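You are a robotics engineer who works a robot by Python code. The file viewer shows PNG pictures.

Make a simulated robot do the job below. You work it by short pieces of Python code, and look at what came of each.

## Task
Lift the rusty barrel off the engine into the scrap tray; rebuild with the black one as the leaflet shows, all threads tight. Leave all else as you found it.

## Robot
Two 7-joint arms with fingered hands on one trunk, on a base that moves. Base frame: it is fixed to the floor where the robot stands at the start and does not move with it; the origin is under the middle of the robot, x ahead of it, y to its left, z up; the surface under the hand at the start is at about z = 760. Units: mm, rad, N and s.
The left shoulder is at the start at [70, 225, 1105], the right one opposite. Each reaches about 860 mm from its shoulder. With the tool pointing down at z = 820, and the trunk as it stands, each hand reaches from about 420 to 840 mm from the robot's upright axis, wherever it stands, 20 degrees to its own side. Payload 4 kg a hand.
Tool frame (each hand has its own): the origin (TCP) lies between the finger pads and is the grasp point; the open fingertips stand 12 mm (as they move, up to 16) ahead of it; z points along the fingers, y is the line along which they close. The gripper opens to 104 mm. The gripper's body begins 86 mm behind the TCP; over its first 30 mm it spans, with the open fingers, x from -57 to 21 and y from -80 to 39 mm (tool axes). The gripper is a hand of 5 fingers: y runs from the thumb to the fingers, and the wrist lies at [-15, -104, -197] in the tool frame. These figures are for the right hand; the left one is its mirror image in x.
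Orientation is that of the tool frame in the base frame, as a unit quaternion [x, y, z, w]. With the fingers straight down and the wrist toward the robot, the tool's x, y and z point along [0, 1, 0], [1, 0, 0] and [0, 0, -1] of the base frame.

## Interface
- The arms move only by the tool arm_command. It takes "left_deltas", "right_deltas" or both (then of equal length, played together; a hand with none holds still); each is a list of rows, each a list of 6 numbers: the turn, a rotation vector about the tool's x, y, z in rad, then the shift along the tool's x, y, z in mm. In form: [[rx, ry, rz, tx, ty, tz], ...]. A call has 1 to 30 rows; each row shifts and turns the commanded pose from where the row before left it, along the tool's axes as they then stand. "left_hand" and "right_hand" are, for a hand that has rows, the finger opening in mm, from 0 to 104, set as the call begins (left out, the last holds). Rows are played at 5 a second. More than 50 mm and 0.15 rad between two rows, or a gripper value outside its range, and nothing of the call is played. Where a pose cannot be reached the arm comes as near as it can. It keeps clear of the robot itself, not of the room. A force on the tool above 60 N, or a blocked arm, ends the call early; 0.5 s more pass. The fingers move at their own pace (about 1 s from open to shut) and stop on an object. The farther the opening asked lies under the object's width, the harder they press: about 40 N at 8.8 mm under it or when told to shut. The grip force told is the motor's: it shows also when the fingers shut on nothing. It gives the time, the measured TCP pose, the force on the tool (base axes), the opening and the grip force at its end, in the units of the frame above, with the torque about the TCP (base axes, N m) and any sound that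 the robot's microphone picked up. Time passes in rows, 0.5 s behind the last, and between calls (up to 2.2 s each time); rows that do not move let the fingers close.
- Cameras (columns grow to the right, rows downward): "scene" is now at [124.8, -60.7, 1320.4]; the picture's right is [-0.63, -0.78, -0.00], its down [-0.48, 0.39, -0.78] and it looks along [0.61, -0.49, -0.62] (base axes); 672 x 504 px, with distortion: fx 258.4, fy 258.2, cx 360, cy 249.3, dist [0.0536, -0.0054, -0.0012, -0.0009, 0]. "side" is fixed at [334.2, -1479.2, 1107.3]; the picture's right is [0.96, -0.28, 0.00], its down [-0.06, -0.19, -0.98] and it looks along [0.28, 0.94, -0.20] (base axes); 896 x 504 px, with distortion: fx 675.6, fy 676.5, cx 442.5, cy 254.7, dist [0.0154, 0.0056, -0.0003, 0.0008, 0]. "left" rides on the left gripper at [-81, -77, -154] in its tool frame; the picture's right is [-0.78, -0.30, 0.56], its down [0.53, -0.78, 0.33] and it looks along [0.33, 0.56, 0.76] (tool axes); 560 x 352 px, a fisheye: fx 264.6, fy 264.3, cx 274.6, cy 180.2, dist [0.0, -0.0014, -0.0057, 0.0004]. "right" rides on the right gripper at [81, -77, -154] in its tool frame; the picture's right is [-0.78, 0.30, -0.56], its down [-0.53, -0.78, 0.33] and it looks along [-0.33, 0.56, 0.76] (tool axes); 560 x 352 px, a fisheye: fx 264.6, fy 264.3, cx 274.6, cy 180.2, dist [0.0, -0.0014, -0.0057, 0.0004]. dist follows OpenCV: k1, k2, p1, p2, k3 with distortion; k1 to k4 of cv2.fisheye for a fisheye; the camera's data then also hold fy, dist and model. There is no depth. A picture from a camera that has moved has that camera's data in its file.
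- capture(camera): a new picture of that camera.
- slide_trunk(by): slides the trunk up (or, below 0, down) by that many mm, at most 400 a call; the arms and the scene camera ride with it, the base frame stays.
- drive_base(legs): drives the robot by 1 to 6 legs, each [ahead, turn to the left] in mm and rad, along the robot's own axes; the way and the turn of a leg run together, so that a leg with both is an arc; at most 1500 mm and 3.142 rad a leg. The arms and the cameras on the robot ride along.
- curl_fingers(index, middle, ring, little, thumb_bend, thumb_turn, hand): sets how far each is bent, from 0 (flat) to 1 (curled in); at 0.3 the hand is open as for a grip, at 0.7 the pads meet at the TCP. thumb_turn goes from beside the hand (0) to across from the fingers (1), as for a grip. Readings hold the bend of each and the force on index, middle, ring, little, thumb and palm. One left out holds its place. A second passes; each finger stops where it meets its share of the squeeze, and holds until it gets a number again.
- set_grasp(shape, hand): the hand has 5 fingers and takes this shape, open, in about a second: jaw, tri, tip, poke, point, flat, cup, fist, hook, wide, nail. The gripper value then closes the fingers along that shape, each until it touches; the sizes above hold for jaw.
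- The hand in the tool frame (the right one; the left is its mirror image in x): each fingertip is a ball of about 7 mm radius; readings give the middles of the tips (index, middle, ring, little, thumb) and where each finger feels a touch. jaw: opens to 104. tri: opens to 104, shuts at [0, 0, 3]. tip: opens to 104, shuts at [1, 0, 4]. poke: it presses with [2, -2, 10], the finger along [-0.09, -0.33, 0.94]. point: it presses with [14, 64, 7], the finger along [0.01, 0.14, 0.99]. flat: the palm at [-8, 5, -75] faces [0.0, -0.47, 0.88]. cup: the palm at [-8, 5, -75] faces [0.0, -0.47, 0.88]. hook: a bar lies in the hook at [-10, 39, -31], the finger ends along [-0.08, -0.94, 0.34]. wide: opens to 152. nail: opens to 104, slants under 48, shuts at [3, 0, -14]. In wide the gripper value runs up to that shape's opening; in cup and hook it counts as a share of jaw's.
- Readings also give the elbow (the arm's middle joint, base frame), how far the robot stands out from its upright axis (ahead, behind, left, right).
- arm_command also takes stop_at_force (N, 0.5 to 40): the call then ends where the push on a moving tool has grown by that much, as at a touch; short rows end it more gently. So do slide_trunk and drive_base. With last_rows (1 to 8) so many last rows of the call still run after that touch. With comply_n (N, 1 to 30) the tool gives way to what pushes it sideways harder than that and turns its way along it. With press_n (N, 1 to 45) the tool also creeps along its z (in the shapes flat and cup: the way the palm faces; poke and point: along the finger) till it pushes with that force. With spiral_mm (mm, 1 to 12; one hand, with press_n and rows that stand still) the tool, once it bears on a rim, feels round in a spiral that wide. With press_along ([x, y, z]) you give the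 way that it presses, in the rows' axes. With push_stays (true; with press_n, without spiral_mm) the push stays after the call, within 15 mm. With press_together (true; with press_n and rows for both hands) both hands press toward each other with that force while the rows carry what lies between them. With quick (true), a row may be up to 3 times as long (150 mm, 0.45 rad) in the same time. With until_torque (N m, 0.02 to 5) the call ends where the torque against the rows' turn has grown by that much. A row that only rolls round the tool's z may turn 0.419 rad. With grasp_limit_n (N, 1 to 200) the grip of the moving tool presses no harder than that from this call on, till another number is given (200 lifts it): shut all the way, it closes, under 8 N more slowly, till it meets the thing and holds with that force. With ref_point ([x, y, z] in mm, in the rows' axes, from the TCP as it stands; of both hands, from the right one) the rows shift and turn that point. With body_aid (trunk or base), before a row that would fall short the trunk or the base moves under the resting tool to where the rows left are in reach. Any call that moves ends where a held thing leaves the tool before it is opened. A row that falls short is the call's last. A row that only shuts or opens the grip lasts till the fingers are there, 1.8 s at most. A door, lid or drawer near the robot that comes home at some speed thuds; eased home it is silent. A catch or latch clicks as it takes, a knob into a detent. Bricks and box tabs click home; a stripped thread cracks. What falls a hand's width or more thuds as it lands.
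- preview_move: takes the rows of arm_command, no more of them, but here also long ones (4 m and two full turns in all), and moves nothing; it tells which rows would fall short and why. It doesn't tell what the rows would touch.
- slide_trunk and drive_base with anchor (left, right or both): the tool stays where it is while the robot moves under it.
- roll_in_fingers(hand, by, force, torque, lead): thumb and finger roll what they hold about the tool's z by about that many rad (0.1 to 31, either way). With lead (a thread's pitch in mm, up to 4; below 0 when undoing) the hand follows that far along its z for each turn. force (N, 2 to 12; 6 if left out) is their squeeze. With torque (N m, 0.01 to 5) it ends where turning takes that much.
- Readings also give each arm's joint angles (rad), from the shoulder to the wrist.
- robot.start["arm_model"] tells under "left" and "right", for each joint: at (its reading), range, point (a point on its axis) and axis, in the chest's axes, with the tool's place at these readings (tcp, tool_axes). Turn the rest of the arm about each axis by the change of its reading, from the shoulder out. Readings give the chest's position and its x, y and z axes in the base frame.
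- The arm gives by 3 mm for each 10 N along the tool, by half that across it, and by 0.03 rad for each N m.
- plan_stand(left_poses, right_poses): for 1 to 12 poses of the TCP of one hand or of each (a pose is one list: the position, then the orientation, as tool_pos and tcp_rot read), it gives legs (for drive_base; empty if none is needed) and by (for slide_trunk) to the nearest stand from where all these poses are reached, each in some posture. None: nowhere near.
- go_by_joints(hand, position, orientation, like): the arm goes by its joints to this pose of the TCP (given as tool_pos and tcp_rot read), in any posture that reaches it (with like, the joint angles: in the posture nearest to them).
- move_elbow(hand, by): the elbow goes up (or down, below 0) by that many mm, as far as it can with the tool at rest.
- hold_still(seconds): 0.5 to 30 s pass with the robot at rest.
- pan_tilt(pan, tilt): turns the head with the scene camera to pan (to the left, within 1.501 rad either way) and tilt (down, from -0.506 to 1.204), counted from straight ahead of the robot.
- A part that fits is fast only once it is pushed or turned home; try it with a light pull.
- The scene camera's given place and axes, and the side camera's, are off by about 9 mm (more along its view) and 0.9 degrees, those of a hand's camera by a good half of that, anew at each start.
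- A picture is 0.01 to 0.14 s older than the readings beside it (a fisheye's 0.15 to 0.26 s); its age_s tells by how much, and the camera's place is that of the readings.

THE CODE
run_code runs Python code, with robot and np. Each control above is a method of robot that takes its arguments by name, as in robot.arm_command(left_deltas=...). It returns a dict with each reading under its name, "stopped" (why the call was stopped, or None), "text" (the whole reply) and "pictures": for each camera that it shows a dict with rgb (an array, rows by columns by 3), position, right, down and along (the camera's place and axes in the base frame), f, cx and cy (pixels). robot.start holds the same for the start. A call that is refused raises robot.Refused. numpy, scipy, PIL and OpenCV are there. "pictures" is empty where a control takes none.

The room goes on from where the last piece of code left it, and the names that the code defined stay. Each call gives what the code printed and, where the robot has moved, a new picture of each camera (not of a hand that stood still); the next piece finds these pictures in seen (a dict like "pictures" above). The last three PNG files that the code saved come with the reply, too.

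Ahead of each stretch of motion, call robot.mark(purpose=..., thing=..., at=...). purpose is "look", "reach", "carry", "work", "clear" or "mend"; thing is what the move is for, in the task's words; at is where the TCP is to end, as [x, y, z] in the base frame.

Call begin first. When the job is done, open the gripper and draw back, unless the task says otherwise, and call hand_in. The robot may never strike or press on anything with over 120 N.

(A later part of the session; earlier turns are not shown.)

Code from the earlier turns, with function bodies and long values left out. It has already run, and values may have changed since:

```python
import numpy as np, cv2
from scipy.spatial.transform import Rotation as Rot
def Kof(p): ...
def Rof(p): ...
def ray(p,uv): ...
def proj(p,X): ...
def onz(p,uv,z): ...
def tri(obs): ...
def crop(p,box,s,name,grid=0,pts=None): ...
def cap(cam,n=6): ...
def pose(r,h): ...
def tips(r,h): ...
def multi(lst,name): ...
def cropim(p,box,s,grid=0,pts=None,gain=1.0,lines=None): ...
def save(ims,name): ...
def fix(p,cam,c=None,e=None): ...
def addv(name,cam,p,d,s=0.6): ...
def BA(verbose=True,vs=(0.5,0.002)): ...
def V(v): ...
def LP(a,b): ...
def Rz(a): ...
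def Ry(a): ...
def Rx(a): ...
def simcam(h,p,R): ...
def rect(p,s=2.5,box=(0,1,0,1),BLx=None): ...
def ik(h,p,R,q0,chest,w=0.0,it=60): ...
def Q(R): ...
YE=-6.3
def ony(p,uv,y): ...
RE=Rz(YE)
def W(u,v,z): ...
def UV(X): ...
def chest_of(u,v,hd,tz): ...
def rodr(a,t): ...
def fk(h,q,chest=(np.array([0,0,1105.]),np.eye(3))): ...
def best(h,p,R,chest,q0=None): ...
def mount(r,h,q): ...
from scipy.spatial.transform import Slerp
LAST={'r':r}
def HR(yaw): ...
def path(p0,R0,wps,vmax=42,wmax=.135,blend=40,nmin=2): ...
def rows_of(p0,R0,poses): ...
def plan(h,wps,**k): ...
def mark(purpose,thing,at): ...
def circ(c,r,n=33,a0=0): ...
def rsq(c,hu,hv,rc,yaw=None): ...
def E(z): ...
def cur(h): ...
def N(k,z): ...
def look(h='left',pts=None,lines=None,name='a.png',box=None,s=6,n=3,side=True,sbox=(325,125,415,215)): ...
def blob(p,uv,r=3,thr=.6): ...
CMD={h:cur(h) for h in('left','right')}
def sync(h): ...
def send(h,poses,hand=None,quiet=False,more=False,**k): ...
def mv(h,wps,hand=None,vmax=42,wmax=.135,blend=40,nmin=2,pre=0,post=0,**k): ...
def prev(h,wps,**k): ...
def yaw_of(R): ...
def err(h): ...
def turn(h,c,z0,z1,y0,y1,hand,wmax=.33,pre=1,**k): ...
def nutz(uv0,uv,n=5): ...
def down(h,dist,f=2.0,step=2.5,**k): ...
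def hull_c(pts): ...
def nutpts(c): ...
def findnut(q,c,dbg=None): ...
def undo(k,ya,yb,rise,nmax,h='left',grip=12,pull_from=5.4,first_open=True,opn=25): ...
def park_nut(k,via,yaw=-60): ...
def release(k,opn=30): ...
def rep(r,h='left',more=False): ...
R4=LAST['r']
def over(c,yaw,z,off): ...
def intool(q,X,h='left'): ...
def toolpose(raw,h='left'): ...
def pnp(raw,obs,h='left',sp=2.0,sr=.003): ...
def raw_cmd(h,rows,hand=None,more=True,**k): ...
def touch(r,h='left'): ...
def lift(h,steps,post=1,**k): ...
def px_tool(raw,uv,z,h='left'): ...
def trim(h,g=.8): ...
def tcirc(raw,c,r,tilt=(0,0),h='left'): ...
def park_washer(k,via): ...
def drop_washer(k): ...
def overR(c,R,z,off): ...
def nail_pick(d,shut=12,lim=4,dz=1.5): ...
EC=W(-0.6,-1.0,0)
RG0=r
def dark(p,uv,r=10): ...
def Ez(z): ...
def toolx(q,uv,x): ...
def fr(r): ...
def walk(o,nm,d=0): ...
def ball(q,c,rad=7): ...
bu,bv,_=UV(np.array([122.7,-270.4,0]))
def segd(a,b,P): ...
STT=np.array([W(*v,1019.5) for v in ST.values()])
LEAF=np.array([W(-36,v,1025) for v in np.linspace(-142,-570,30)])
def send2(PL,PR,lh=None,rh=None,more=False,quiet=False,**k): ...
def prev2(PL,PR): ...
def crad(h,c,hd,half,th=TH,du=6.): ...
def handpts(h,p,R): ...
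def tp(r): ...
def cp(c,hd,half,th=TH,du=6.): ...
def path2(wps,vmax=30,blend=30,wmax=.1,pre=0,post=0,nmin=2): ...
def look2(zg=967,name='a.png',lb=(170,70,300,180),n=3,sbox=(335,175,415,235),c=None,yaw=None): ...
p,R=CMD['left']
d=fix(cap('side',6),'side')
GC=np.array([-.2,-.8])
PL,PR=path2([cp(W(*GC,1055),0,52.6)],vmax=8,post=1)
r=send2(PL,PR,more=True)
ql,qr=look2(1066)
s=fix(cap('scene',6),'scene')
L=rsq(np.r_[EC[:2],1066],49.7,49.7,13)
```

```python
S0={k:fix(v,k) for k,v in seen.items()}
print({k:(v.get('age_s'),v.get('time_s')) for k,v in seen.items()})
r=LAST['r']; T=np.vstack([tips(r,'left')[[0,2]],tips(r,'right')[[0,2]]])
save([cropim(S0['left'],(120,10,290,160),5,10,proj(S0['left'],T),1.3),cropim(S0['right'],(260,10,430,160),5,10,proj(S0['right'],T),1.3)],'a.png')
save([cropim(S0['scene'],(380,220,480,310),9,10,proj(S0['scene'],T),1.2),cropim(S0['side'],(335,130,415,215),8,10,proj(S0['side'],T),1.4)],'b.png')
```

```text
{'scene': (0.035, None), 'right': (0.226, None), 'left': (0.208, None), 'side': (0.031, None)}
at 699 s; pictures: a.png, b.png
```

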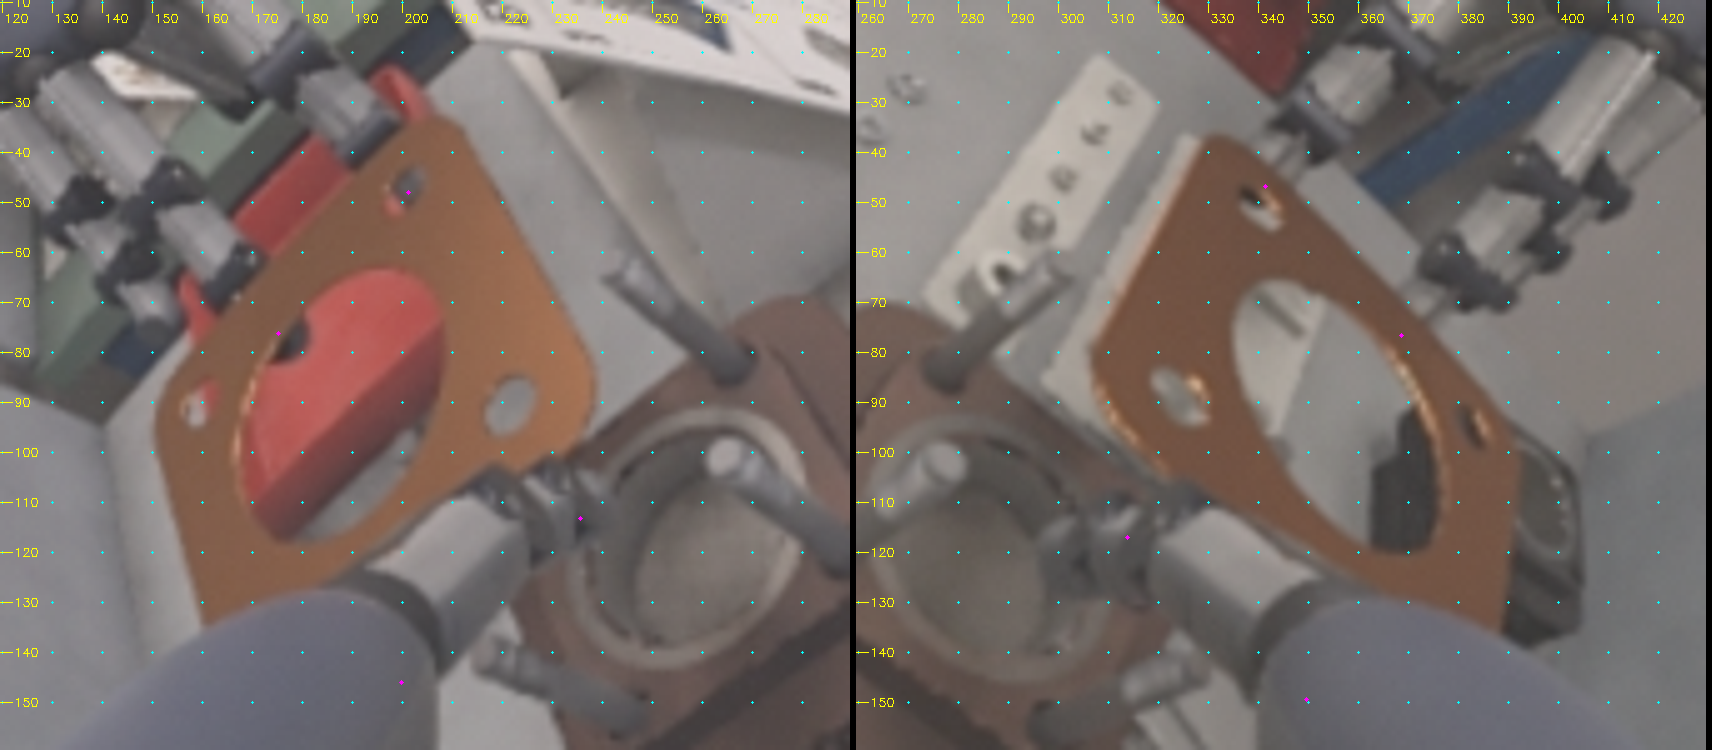

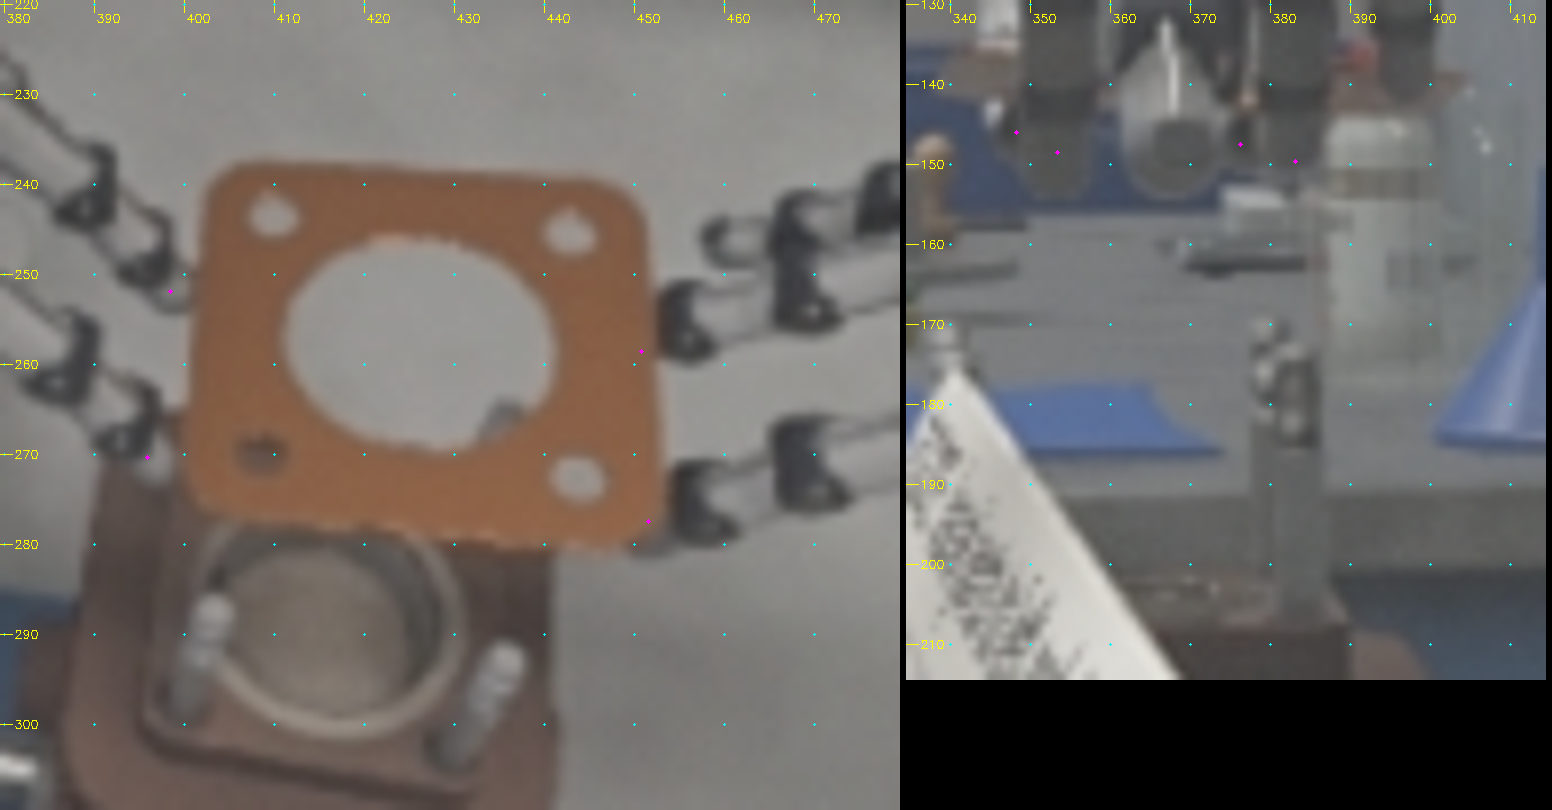

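```python
from scipy.optimize import least_squares
GH=dict(FL=(33.1,33.1),FR=(33.1,-33.1),NR=(-33.1,-33.1),NL=(-33.1,33.1))
def gfit(S,obs,x0=(0,0,1066,0,0,0)):
    def P(x,k): return W(*x[:3])+Rz(YE+x[5])@Ry(x[4])@Rx(x[3])@np.r_[GH[k],0]
    f=lambda x:np.concatenate([np.ravel(proj(S[c],P(x,k)))-uv for c,k,uv in obs])
    o=least_squares(f,x0); print('u,v,z,roll,pitch,yaw',o.x,'rms',np.sqrt(np.mean(o.fun**2))); return o.x
obs=[('scene','FL',(409.8,243.7)),('scene','FR',(442.7,245.3)),('scene','NR',(443.7,272.8)),('scene','NL',(408.7,270)),('left','NL',(221.7,90.5)),('left','NR',(200.3,47)),('left','FR',(159.3,90.5)),('right','NR',(324.2,89)),('right','NL',(340.5,51)),('right','FL',(383,95))]
x=gfit(S0,obs); gfit(S0,obs[:4]); gfit(S0,obs[4:])
# the earlier, averaged hand pictures
gfit(dict(left=ql,right=qr),[('left','NL',(232,83.5)),('left','NR',(211,43)),('left','FR',(166,85.5)),('right','NR',(312.5,88)),('right','NL',(328,42.5)),('right','FL',(376,82))])
```

```text
u,v,z,roll,pitch,yaw [  13.26   -0.76 1068.88   -4.71    0.83   -0.36] rms 0.9303675440881758
u,v,z,roll,pitch,yaw [  19.29   -1.81 1063.94   -6.7     2.31    1.48] rms 0.09492761900689461
u,v,z,roll,pitch,yaw [  12.96   -0.88 1068.68   -4.39    0.82   -0.8 ] rms 0.6422278498124911
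u,v,z,roll,pitch,yaw [   1.84    0.44 1067.12   -1.2    -3.65    3.13] rms 1.801817450566638
at 699 s; pictures: none, as the robot has not moved
```

```python
mark('mend','copper head gasket',cp(W(-8.2,-.8,996),0,53)[0][0])
PL,PR=path2([cp(W(-8.2,-.8,1022),0,52.6),cp(W(-8.2,-.8,996),0,53.5)],vmax=12,blend=8,post=1); r=send2(PL,PR); tp(r)
ql,qr=look2(1021.5,n=2)
s=fix(cap('scene',4),'scene'); d=fix(cap('side',4),'side'); L=rsq(np.r_[EC[:2],1021.5],49.7,49.7,13)
save([cropim(s,(365,235,480,325),8,10,None,1.2,[proj(s,L)]),cropim(d,(330,150,415,235),8,10,None,1.4)],'b.png')
```

```text
t 701.6 left uvz [-11.5  150.74 994.1 ] rpy [  1.32  11.19 -89.9 ] F [ 0.01 -0.1  -0.1 ] M [-0.    0.03 -0.01] gap 151.1 grip 0.0 stop: None
t 701.6 right uvz [ -13.83 -153.55  991.4 ] rpy [ 1.18 10.97 89.96] F [0.09 1.02 0.8 ] M [-0.01 -0.    0.  ] gap 150.8 grip 0.1 stop: None
   left [0.0, 0.95, 0.01, 0.13, 0.19, 0.99] ff [0.0, 0.0, 0.0, 0.0, 0.0, 0.0] [[-23.3, 51.7, 1000.1], [20.6, 51.2, 998.6], [-2.2, 153.1, 1044.0], [-11.4, 217.0, 1009.9]] []
   right [0.0, 0.95, 0.01, 0.0, 0.22, 0.99] ff [0.0, 0.0, 0.1, 0.0, 0.0, 0.0] [[-25.0, -55.0, 996.5], [20.0, -54.1, 995.1], [-5.4, -154.8, 1042.5], [-13.4, -220.0, 1006.9]] []
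at 702 s; pictures: scene, right, left, side, a.png, b.png
```

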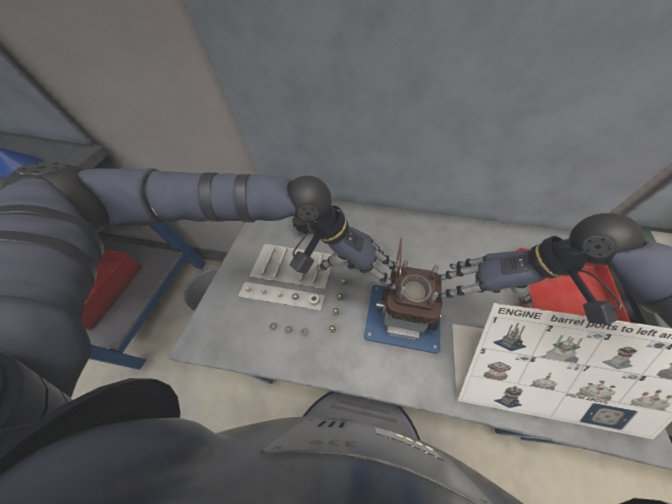

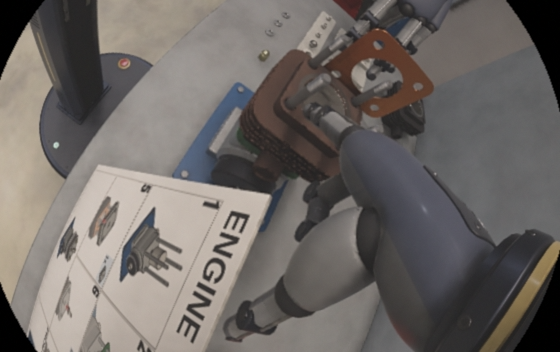

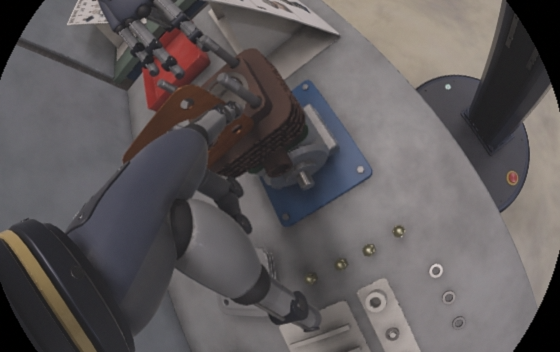

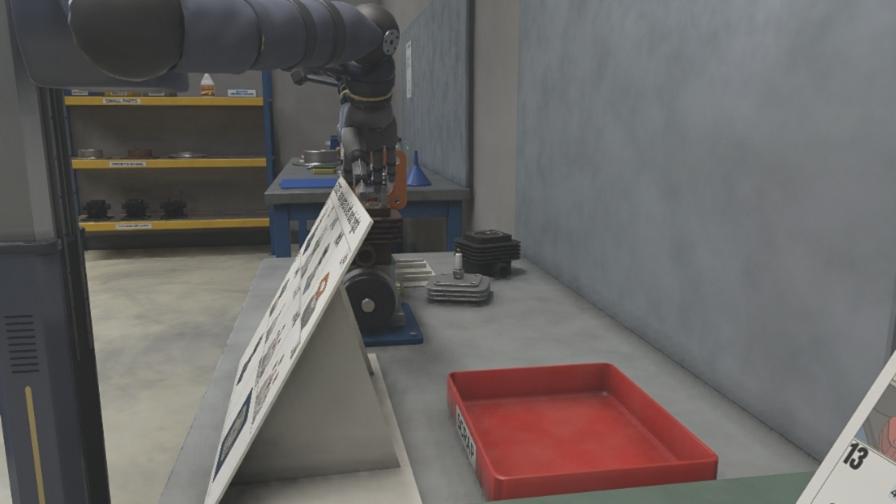

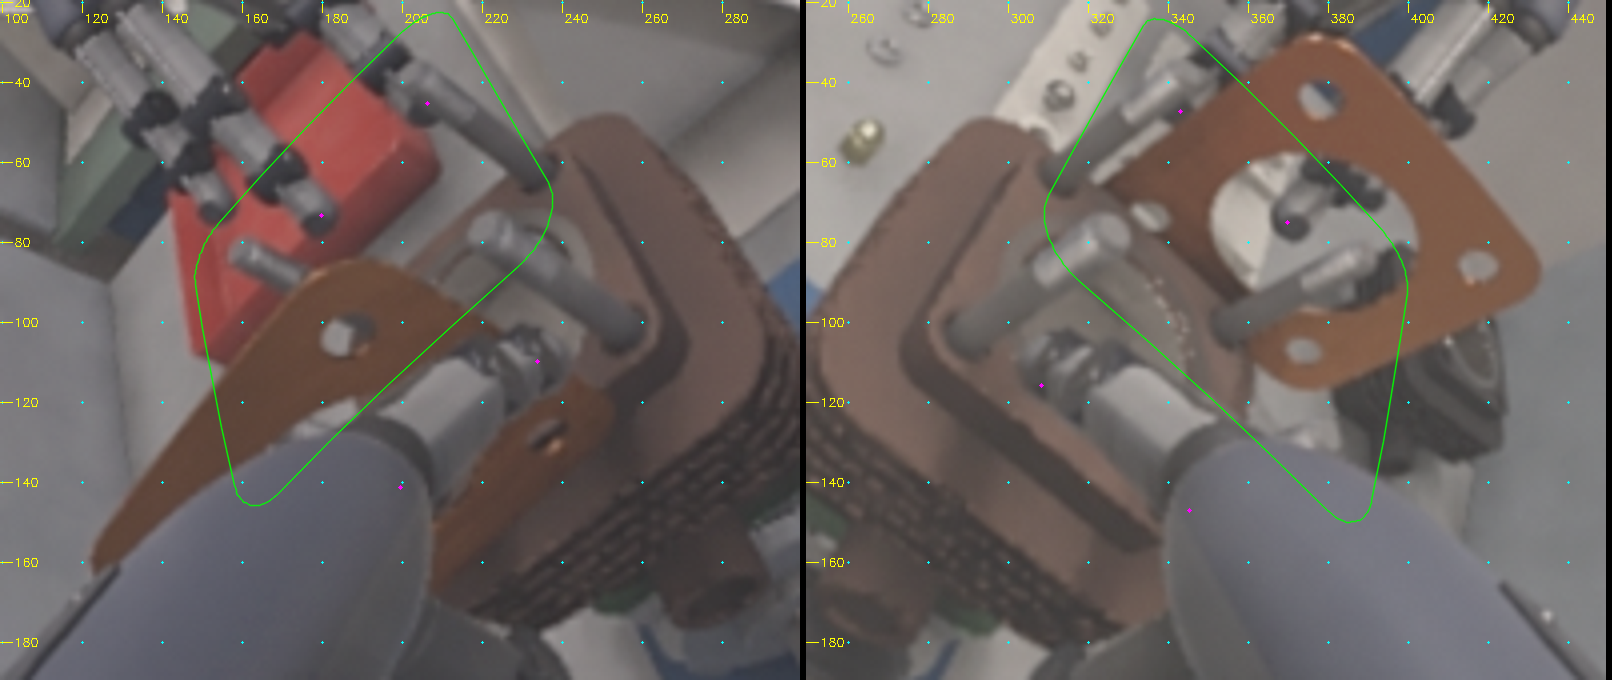

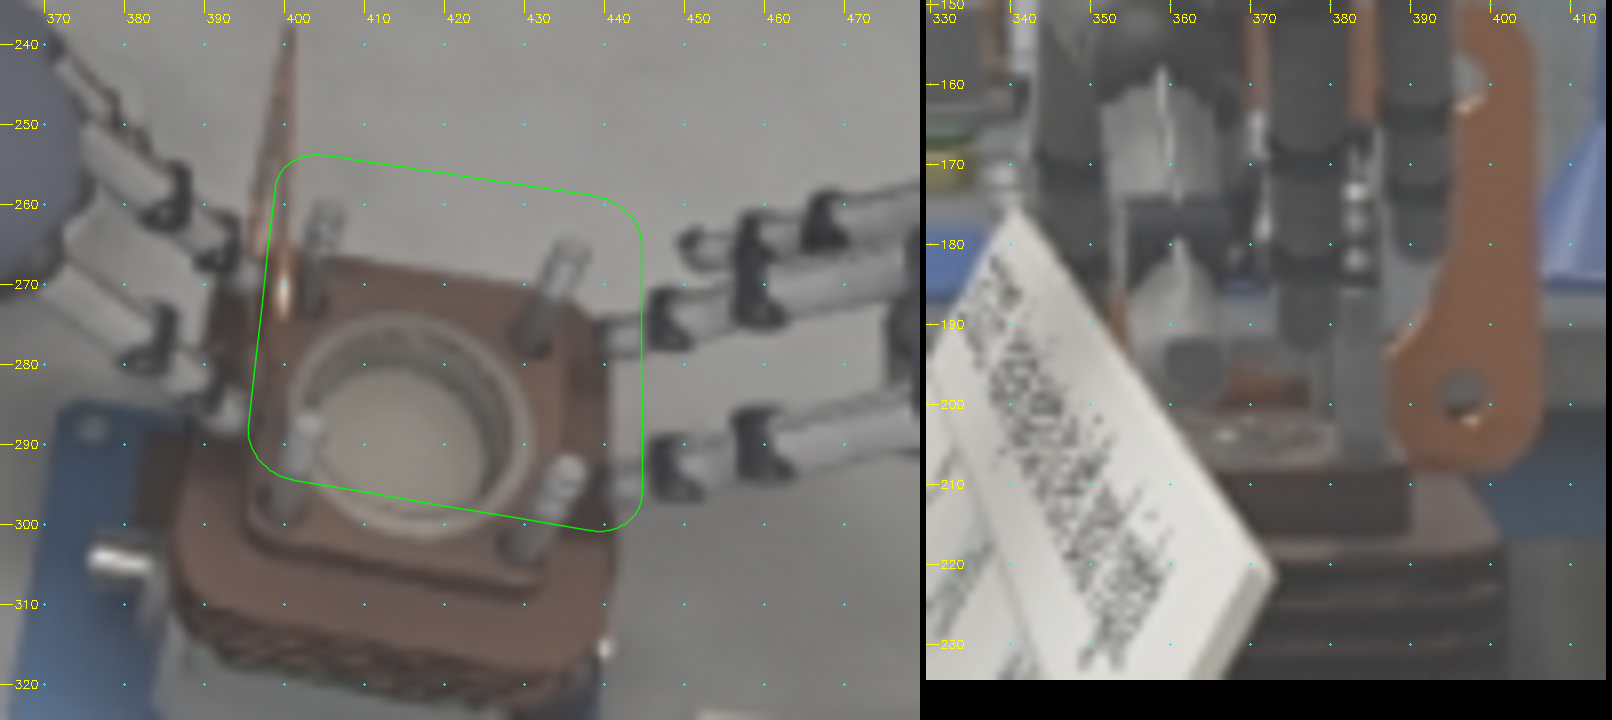

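```python
S1={k:fix(cap(k,8),k) for k in ('left','right','scene','side')}
r=LAST['r']; T=np.vstack([tips(r,'left'),tips(r,'right')[[0,2]]])
save([cropim(S1['left'],(110,65,270,185),5,10,proj(S1['left'],T),1.4),cropim(S1['right'],(305,15,445,135),6,10,proj(S1['right'],T),1.4)],'a.png')
save([cropim(S1['scene'],(375,228,435,305),11,10,proj(S1['scene'],T),1.2),cropim(S1['side'],(345,140,415,225),10,10,proj(S1['side'],T),1.4)],'b.png')
```

```text
at 702 s; pictures: a.png, b.png
```

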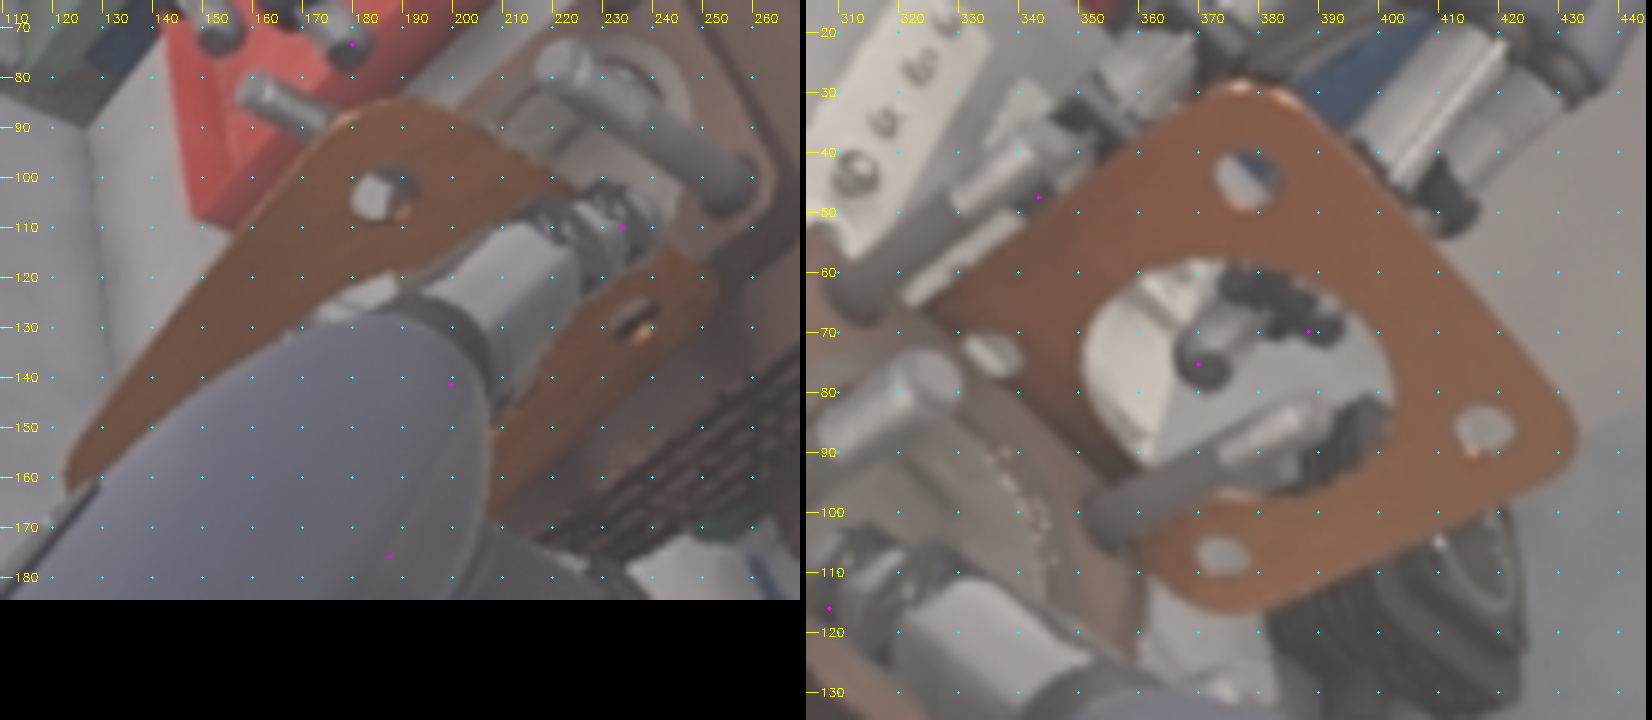

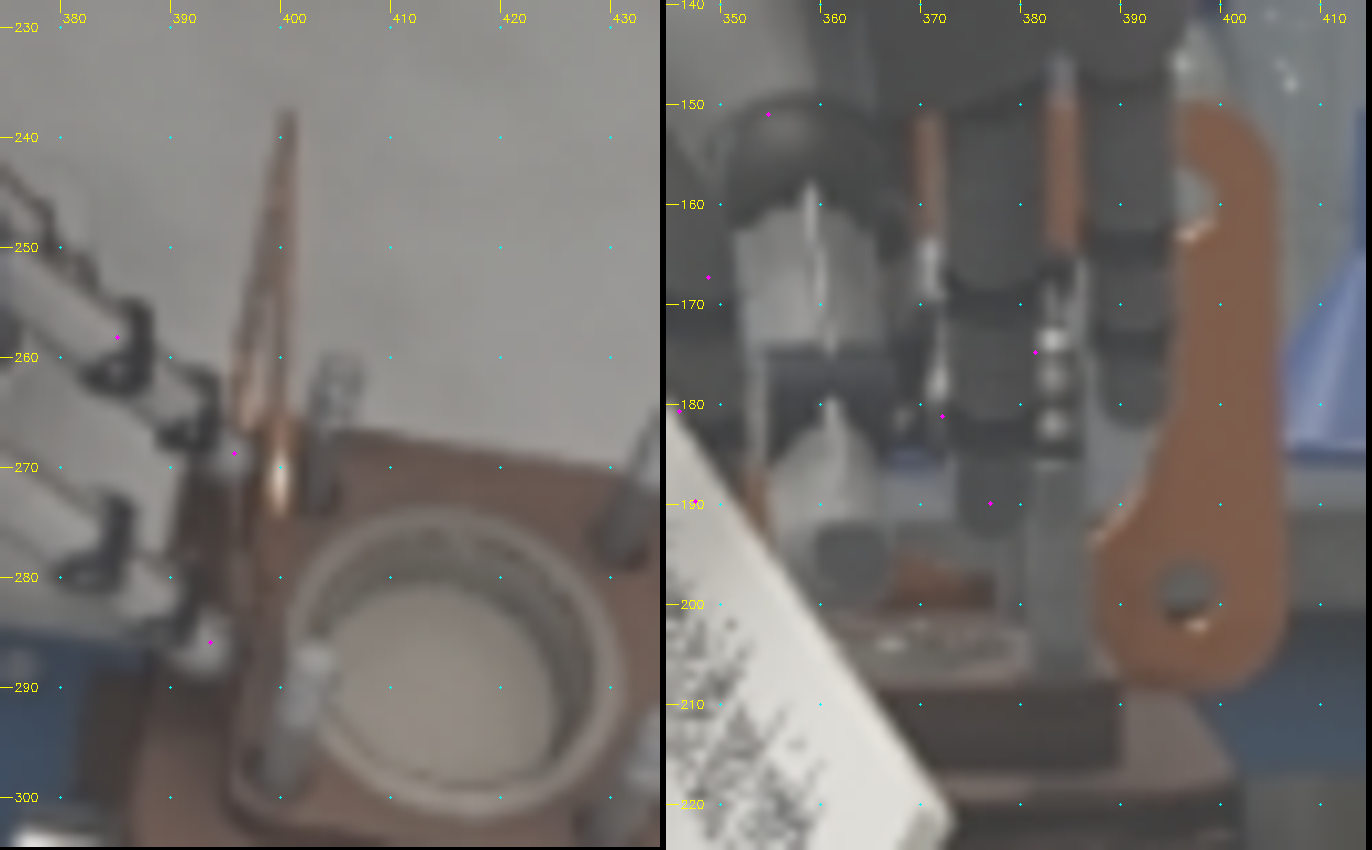

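```python
obs=[('right','NR',(378,44.3)),('right','FR',(417.3,86.3)),('right','NL',(335.7,74)),('right','FL',(374,107.2)),('left','NR',(186.3,103.3)),('left','NL',(236.5,129)),('side','FL',(396.7,199.2)),('side','FR',(396.3,159.5))]
def gfit(S,obs,x0=(0,0,1066,0,0,0),hs=None):
    def Rg(x): return Rz(YE+x[5])@Ry(x[4])@Rx(x[3])
    def P(x,k): return W(*x[:3])+Rg(x)@np.r_[GH[k],0]
    f=lambda x:np.concatenate([np.ravel(proj(S[c],P(x,k)))-uv for c,k,uv in obs])
    o=least_squares(f,x0); print('u,v,z,roll,pitch,yaw',o.x,'rms',np.sqrt(np.mean(o.fun**2))); return W(*o.x[:3]),Rg(o.x)
G0,GR=gfit(S1,obs,(35,45,1001,-90,0,0))
def gout(c,R,z=0): return c+rsq(np.array([0,0,z]),49.7,49.7,13,0)@R.T
def ghole(c,R,rr=29): return c+circ(np.zeros(3),rr)@R.T
for k in GH: print(k,UV(G0+GR@np.r_[np.array(GH[k])*1.5,0]))
ls=lambda q:[proj(q,gout(G0,GR)),proj(q,ghole(G0,GR))]
save([cropim(S1['left'],(110,65,270,185),5,10,None,1.4,ls(S1['left'])),cropim(S1['right'],(305,15,445,135),6,10,None,1.4,ls(S1['right']))],'a.png')
save([cropim(S1['scene'],(375,228,435,305),11,10,None,1.2,ls(S1['scene'])),cropim(S1['side'],(345,140,415,225),10,10,None,1.4,ls(S1['side']))],'b.png')
print(np.round([GR.T@(t-G0) for t in tips(r,'left')],1)); print(R4['left_fingertips'],RG0['left_fingertips'])
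```

```text
u,v,z,roll,pitch,yaw [  27.93   48.58 1002.71  -90.77    0.34    4.91] rms 0.6054074438259471
FL [ 77.16  52.15 952.77]
FR [  77.64   53.52 1052.06]
NR [ -21.3    45.02 1052.66]
NL [-21.77  43.65 953.37]
[[-50.7   2.8   7.5]
 [-21.3 -42.6 106.2]
 [ -7.    4.1   3.3]
 [ 13.5  -4.5  28.8]
 [-24.8  -9.3 171.1]]
[[-1.0, 11.9, 4.7], [8.1, -2.8, -58.8], [25.4, -3.7, -66.1], [37.4, -5.7, -70.5], [-0.2, -12.9, 1.9]] [[-9.7, 16.8, 4.3], [8.9, 10.5, 2.3], [26.0, -7.1, -62.4], [36.1, -7.5, -68.4], [-1.8, -12.1, 2.4]]
at 702 s; pictures: a.png, b.png
```

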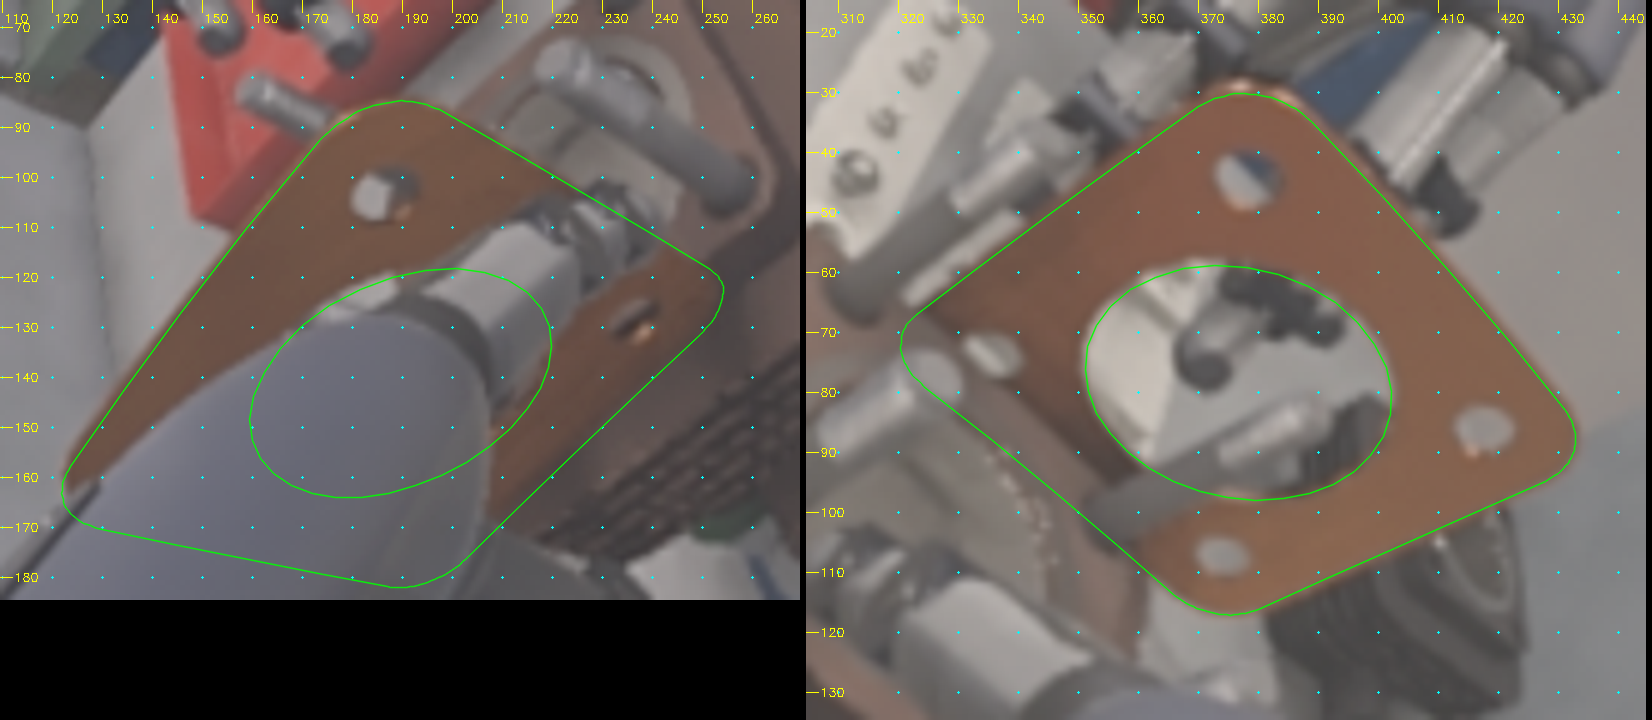

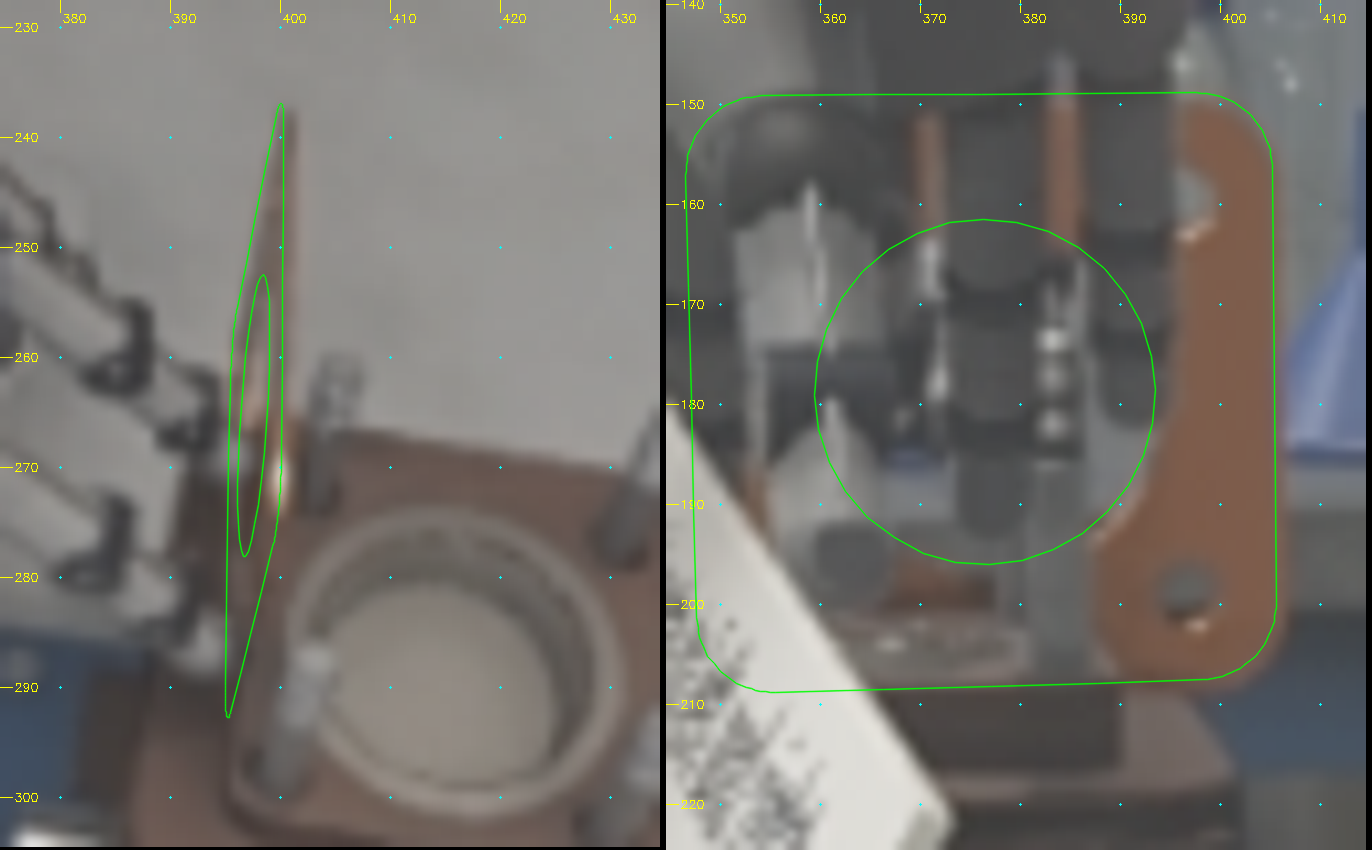

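```python
def Rtool(z,y): z=RE@np.array(z,float); y=RE@np.array(y,float); return np.c_[np.cross(y,z),y,z]
for h,nm,z,off in (('right','near',(1,0,0),(-39,0)),('left','left',(0,-1,0),(0,39)),('right','far',(-1,0,0),(39,0))):
  for zz in (985,1045):
    for bh in (0,-20,-40,20):
      for tz in (220,):
        R_=Rtool(z,(0,0,1)); p_=W(off[0],off[1],zz)-R_[:,2]*3.5
        res=[best(h,p_,R_,chest_of(bu,bv,bh,tz),q0) for q0 in ([.3,.5,-.3,1.3,1.3,1.3,0],[.3,.5,-.3,1.3,-1.3,1.3,0],[.3,.5,-.3,1.3,0,1.3,0],[.3,.5,-.3,1.3,0,-1.3,0],[.3,.5,-.3,1.3,1.5,-1.3,-1.5],[.3,.5,-.3,1.3,2.5,-1.3,-2.5],[.3,.5,-.3,1.3,-2.,-1.3,2])]
        res=sorted([x for x in res if x[0]>0],key=lambda x:-x[0]); seenq=[]
        for m,q_,pts in res:
            if any(np.abs(q_-o).max()<.5 for o in seenq): continue
            seenq.append(q_); print(h,nm,zz,bh,tz,'m %.2f'%m,np.round(q_,1),'el',np.round(UV(pts[3])),'wr',np.round(UV(pts[5])))
for bh in (-45,-60,-75):
    for yaw in (-90,-60,-30):
        m,q_,pts=best('left',W(160,-430,846),HR(yaw),chest_of(bu,bv,bh,220)); print('tray',bh,yaw,'m %.2f'%m,np.round(q_,1),None if pts is None else (np.round(UV(pts[3])),np.round([segd(pts[3],pts[5],STT),segd(pts[1],pts[3],STT),segd(pts[3],pts[5],LEAF),segd(pts[1],pts[3],LEAF)])))
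```

```text
right near 985 0 220 m 0.69 [-0.3  0.3 -0.8  1.6  0.7  1.3 -0.8] el [-420. -230. 1015.] wr [-240.  -15.  881.]
right near 985 0 220 m 0.57 [-0.2  0.4 -1.   1.6 -2.3 -1.4  2.2] el [-376. -259. 1016.] wr [-240.  -15.  881.]
right near 985 -20 220 m 0.69 [ 0.1  0.3 -1.3  1.5  0.9  1.3 -0.9] el [-414. -240. 1005.] wr [-240.  -15.  881.]
right near 985 -20 220 m 0.65 [ 0.1  0.3 -1.4  1.5 -2.2 -1.4  2.2] el [-404. -247. 1007.] wr [-240.  -15.  881.]
right near 985 -40 220 m 0.52 [ 0.3  0.1 -1.6  1.3  0.9  1.2 -0.8] el [-447. -209. 1006.] wr [-240.  -15.  881.]
right near 985 -40 220 m 0.52 [ 0.3  0.1 -1.6  1.3 -2.2 -1.2  2.4] el [-447. -210. 1006.] wr [-240.  -15.  881.]
right near 985 -40 220 m 0.04 [-0.4 -0.4 -0.4  1.3  2.4 -1.1 -3. ] el [-504.   24. 1039.] wr [-240.  -15.  881.]
right near 985 20 220 m 0.57 [-0.6  0.2 -0.5  1.7  0.6  1.4 -0.8] el [-396. -228. 1044.] wr [-240.  -15.  881.]
right near 985 20 220 m 0.47 [-0.5  0.4 -0.7  1.7 -2.4 -1.5  2.2] el [-355. -255. 1041.] wr [-240.  -15.  881.]
right near 1045 0 220 m 0.67 [-0.3  0.3 -0.8  1.8  0.7  1.2 -0.9] el [-432. -245. 1023.] wr [-240.  -15.  941.]
right near 1045 0 220 m 0.65 [-0.1  0.5 -1.1  1.8 -2.2 -1.4  2. ] el [-369. -284. 1025.] wr [-240.  -15.  941.]
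right near 1045 -20 220 m 0.76 [ 0.2  0.4 -1.4  1.7  1.   1.2 -1.1] el [-405. -268. 1013.] wr [-240.  -15.  941.]
right near 1045 -20 220 m 0.74 [ 0.2  0.4 -1.4  1.7 -2.1 -1.3  2.1] el [-401. -270. 1014.] wr [-240.  -15.  941.]
right near 1045 -20 220 m 0.02 [-0.6 -0.4 -0.3  1.7  2.5 -1.  -3. ] el [-523.   15. 1064.] wr [-240.  -15.  941.]
right near 1045 -40 220 m 0.58 [ 0.3  0.2 -1.6  1.6  1.   1.1 -0.9] el [-451. -232. 1011.] wr [-240.  -15.  940.]
right near 1045 -40 220 m 0.58 [ 0.3  0.2 -1.6  1.6 -2.1 -1.1  2.2] el [-450. -232. 1011.] wr [-240.  -15.  941.]
right near 1045 -40 220 m 0.08 [-0.5 -0.3 -0.5  1.6  2.4 -0.9 -2.9] el [-529.   30. 1044.] wr [-240.  -15.  941.]
right near 1045 20 220 m 0.58 [-0.6  0.4 -0.6  1.9  0.7  1.4 -1. ] el [-369. -273. 1056.] wr [-240.  -15.  941.]
right near 1045 20 220 m 0.53 [-0.5  0.5 -0.7  1.9 -2.3 -1.5  2. ] el [-345. -284. 1054.] wr [-240.  -15.  941.]
left left 985 0 220 m 0.60 [ 0.5  0.4 -1.1  1.1 -0.   1.4  0.7] el [-192.  401. 1046.] wr [ 15. 240. 881.]
left left 985 0 220 m 0.45 [ 0.2  0.1 -0.4  1.1  2.4 -1.6 -2. ] el [-259.  319. 1005.] wr [ 15. 240. 880.]
left left 985 -20 220 m 0.64 [ 0.1  0.6 -0.7  1.3  0.   1.4  0.7] el [-171.  421. 1050.] wr [ 15. 240. 881.]
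left left 985 -20 220 m 0.45 [-0.1  0.1  0.   1.3  2.4 -1.6 -2. ] el [-263.  313.  998.] wr [ 15. 240. 880.]
left left 985 -40 220 m 0.57 [-0.4  0.6 -0.2  1.5 -0.   1.4  0.6] el [-159.  411. 1073.] wr [ 15. 240. 881.]
left left 985 -40 220 m 0.38 [-0.4  0.1  0.4  1.5  2.5 -1.6 -2. ] el [-261.  295. 1011.] wr [ 15. 240. 880.]
left left 985 -40 220 m 0.09 [ 0.8  1.  -2.3  1.5 -2.1 -1.9  2.9] el [  63.  318. 1177.] wr [ 15. 240. 880.]
left left 985 20 220 m 0.32 [ 0.7 -0.1 -1.6  0.6  0.2  1.6  0.8] el [-203.  341. 1077.] wr [ 15. 240. 881.]
left left 985 20 220 m 0.25 [ 0.5 -0.2 -0.9  0.6  2.6 -1.7 -2.2] el [-235.  310. 1051.] wr [ 15. 240. 880.]
left left 1045 0 220 m 0.78 [ 0.4  0.5 -1.1  1.3 -0.   1.2  0.8] el [-199.  433. 1056.] wr [ 15. 240. 941.]
left left 1045 0 220 m 0.49 [ 0.1  0.1 -0.3  1.3  2.4 -1.4 -1.8] el [-278.  323. 1001.] wr [ 15. 240. 941.]
left left 1045 -20 220 m 0.80 [ 0.   0.7 -0.6  1.6  0.   1.2  0.7] el [-181.  447. 1064.] wr [ 15. 240. 941.]
left left 1045 -20 220 m 0.50 [-0.2  0.1  0.1  1.6  2.4 -1.5 -1.8] el [-283.  307.  998.] wr [ 15. 240. 941.]
left left 1045 -40 220 m 0.67 [-0.5  0.9 -0.3  1.7  0.3  1.3  0.4] el [-105.  452. 1133.] wr [ 15. 240. 941.]
left left 1045 -40 220 m 0.64 [-0.5  0.3  0.3  1.7 -0.4  1.4  1. ] el [-246.  373. 1043.] wr [ 15. 240. 941.]
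left left 1045 -40 220 m 0.42 [-0.4  0.   0.5  1.7  2.4 -1.5 -1.8] el [-284.  285. 1013.] wr [ 15. 240. 941.]
left left 1045 -40 220 m 0.12 [ 1.   1.1 -2.4  1.7 -2.2 -1.8  2.9] el [  75.  340. 1228.] wr [ 15. 240. 940.]
left left 1045 20 220 m 0.49 [ 0.8  0.1 -1.6  1.   0.2  1.4  0.8] el [-204.  401. 1091.] wr [ 15. 240. 941.]
left left 1045 20 220 m 0.34 [ 0.4 -0.1 -0.8  1.   2.5 -1.5 -2. ] el [-268.  329. 1032.] wr [ 15. 240. 940.]
tray -45 -90 m -1.00 [ 1.1 -0.2  0.3  0.1  0.1 -0.7 -1. ] None
tray -45 -60 m -1.00 [ 1.1 -0.2 -0.3  0.1  0.1 -0.5  0. ] None
tray -45 -30 m -1.00 [ 1.1 -0.3 -0.2  0.1 -0.5 -0.7  0.9] None
tray -60 -90 m 0.19 [ 1.   0.2 -0.5  0.2  1.1 -0.7 -0.9] (array([   7.,  -95., 1167.]), array([160., 162., 140., 156.]))
tray -60 -60 m 0.64 [ 0.8  0.2 -0.6  0.7  0.5 -0.7  0.2] (array([   4.,  -54., 1118.]), array([103., 105., 103., 135.]))
tray -60 -30 m 0.57 [ 0.9  0.2 -0.8  0.6  0.1 -0.9  1. ] (array([ -10.,  -80., 1131.]), array([123., 123.,  93., 126.]))
tray -75 -90 m 0.85 [ 0.6  0.7 -0.6  0.9  1.2 -0.8 -0.5] (array([  63.,  -47., 1124.]), array([109., 109., 151., 169.]))
tray -75 -60 m 1.04 [ 0.6  0.6 -0.5  1.1  0.5 -0.8  0.5] (array([  51.,  -35., 1104.]), array([ 86.,  86., 125., 158.]))
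tray -75 -30 m 1.02 [ 0.9  0.7 -1.3  1.1  0.5 -1.   1.5] (array([  79.,  -82., 1171.]), array([165., 166., 114., 196.]))
at 702 s; pictures: none, as the robot has not moved
```

```python
for h in ('left','right'): trim(h,.8)
gx=GR[:,0].copy(); gx[2]=0; gx/=np.linalg.norm(gx); gn=np.array([-gx[1],gx[0],0]); gy=np.degrees(np.arctan2(gx[1],gx[0]))-YE; print(gy)
RLf=HR(gy-90)@Rx(-10); IDX=np.array([-11.8,95,-23.5])
tL=G0+gx*-40+gn*9.8; tL[2]=991
pLf=tL-RLf@IDX
p0,R0=CMD['left']; t0=p0+R0@IDX
# left: turn about the index tip
n=7; w=np.minimum(np.minimum(np.arange(1,n+1)/2.,np.arange(n,0,-1)/2.),1); w=np.cumsum(w)/w.sum(); sl=Slerp([0,1],Rot.from_matrix([R0,RLf]))
PL=[]
for t in w:
    R_=sl(t).as_matrix(); c=t0+(tL-t0)*t+gn*1.5*np.sin(np.pi*min(1,t*1.5)); PL.append((c-R_@IDX,R_))
RRp=HR(gy+90); pRp=G0+gn*.5; pRp[2]=1105
PR=path(*CMD['right'],[(W(-2,-150,1085),HR(92)@Rx(7)),(W(20,-20,1118),RRp),(pRp,RRp)],blend=35,vmax=32)
for p_,R_ in PR: print(np.round(UV(p_+R_@[11,95,-23])),end=' ')
print(); prev2(PL,PR)
mark('mend','copper head gasket',pRp)
r=send2(PL,PR,more=True); tp(r)
r=robot.set_grasp(shape='tri',hand='right'); rep(r,'right',True); print(r['right_fingertips'])
S1={k:fix(cap(k,3),k) for k in ('left','right','scene','side')}
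save([cropim(S1['left'],(110,20,310,220),4,20,None,1.4,ls(S1['left'])),cropim(S1['right'],(160,140,360,340),4,20,None,1.4,ls(S1['right']))],'a.png')
```

```text
4.911009185797553
[ -23.  -55. 1012.] [ -21.  -54. 1042.] [ -18.  -52. 1075.] [ -15.  -38. 1098.] [ -11.  -12. 1111.] [  -7.   17. 1121.] [  -3.   47. 1131.] [   1.   77. 1137.] [   5.  107. 1135.] [   7.  131. 1130.] [   9.  143. 1128.] 
11 every row is in reach
left fingertips at the last pose, as now bent (base frame): [[513.0, -335.0, 992.0], [536.0, -225.0, 997.0], [558.0, -338.0, 990.0], [576.0, -309.0, 989.0], [529.0, -178.0, 941.0]]
right fingertips at the last pose, as now bent (base frame): [[545.0, -249.0, 1130.0], [563.0, -356.0, 1156.0], [590.0, -249.0, 1129.0], [610.0, -269.0, 1143.0], [553.0, -413.0, 1108.0]]
t 704.8 left uvz [-10.12 144.56 950.1 ] rpy [ -1.3   -9.68 -85.09] F [0.89 0.1  0.2 ] M [ 0.   -0.02  0.02] gap 151.1 grip 0.0 stop: None
    ff [0.1, 0.0, 0.0, 0.0, 0.0, 0.1] tips [-11.7, 96.0, -25.3] [0.1, -68.1, -2.5] q [1.002, 0.916, -1.539, 1.974, 1.555, -0.602, -0.656] elbow [-149.38  542.08 1213.9 ] chest z 1326.9 ['f: [1.222, -2.094]', 'f: [2.967, -2.793]']
t 704.8 right uvz [  27.95   48.56 1106.6 ] rpy [ 0.23 -0.02 95.04] F [-0.36  1.47 -0.5 ] M [-0.01 -0.    0.05] gap 150.8 grip 0.0 stop: None
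    ff [0.1, 0.0, 0.0, 0.0, 0.1, 0.1] tips [11.4, 95.7, -23.9] [-0.6, -68.2, -2.5] q [0.988, 0.49, -0.909, 1.887, 1.473, -1.466, -0.485] elbow [ -86.22 -299.77 1170.9 ] chest z 1326.9 ['f: [1.222, -2.094]', 'f: [2.967, -2.793]']
   left [0.0, 0.95, 0.0, 0.13, 0.19, 0.99] ff [0.1, 0.0, 0.0, 0.0, 0.0, 0.1] [[-14.1, 53.6, 991.3], [31.1, 53.3, 992.7], [-2.3, 165.4, 995.8], [-15.7, 211.9, 941.0]] []
   right [0.0, 0.95, 0.01, 0.0, 0.21, 0.99] ff [0.1, 0.0, 0.0, 0.0, 0.1, 0.1] [[8.3, 142.9, 1130.5], [52.3, 148.3, 1128.8], [37.6, 38.4, 1156.5], [34.5, -19.3, 1109.1]] []
t 705.7 right uvz [  27.88   48.25 1106.5 ] rpy [ 0.23 -0.02 95.04] F [ 0.29  0.13 -0.1 ] M [ 0.01 -0.04 -0.03] gap 97.7 grip 0.1 stop: None
    ff [0.0, 0.1, 0.0, 0.0, 0.0, 0.0] tips [8.7, 59.9, 2.6] [0.2, -59.5, 1.2] q [0.988, 0.49, -0.909, 1.887, 1.473, -1.466, -0.485] elbow [ -86.22 -299.77 1170.9 ] chest z 1326.9 []
[[8.7, 59.9, 2.6], [-8.6, 55.5, 2.9], [-25.5, -6.1, -52.6], [-36.9, -7.7, -54.8], [0.2, -59.5, 1.2]]
at 706 s; pictures: scene, right, left, side, a.png
```

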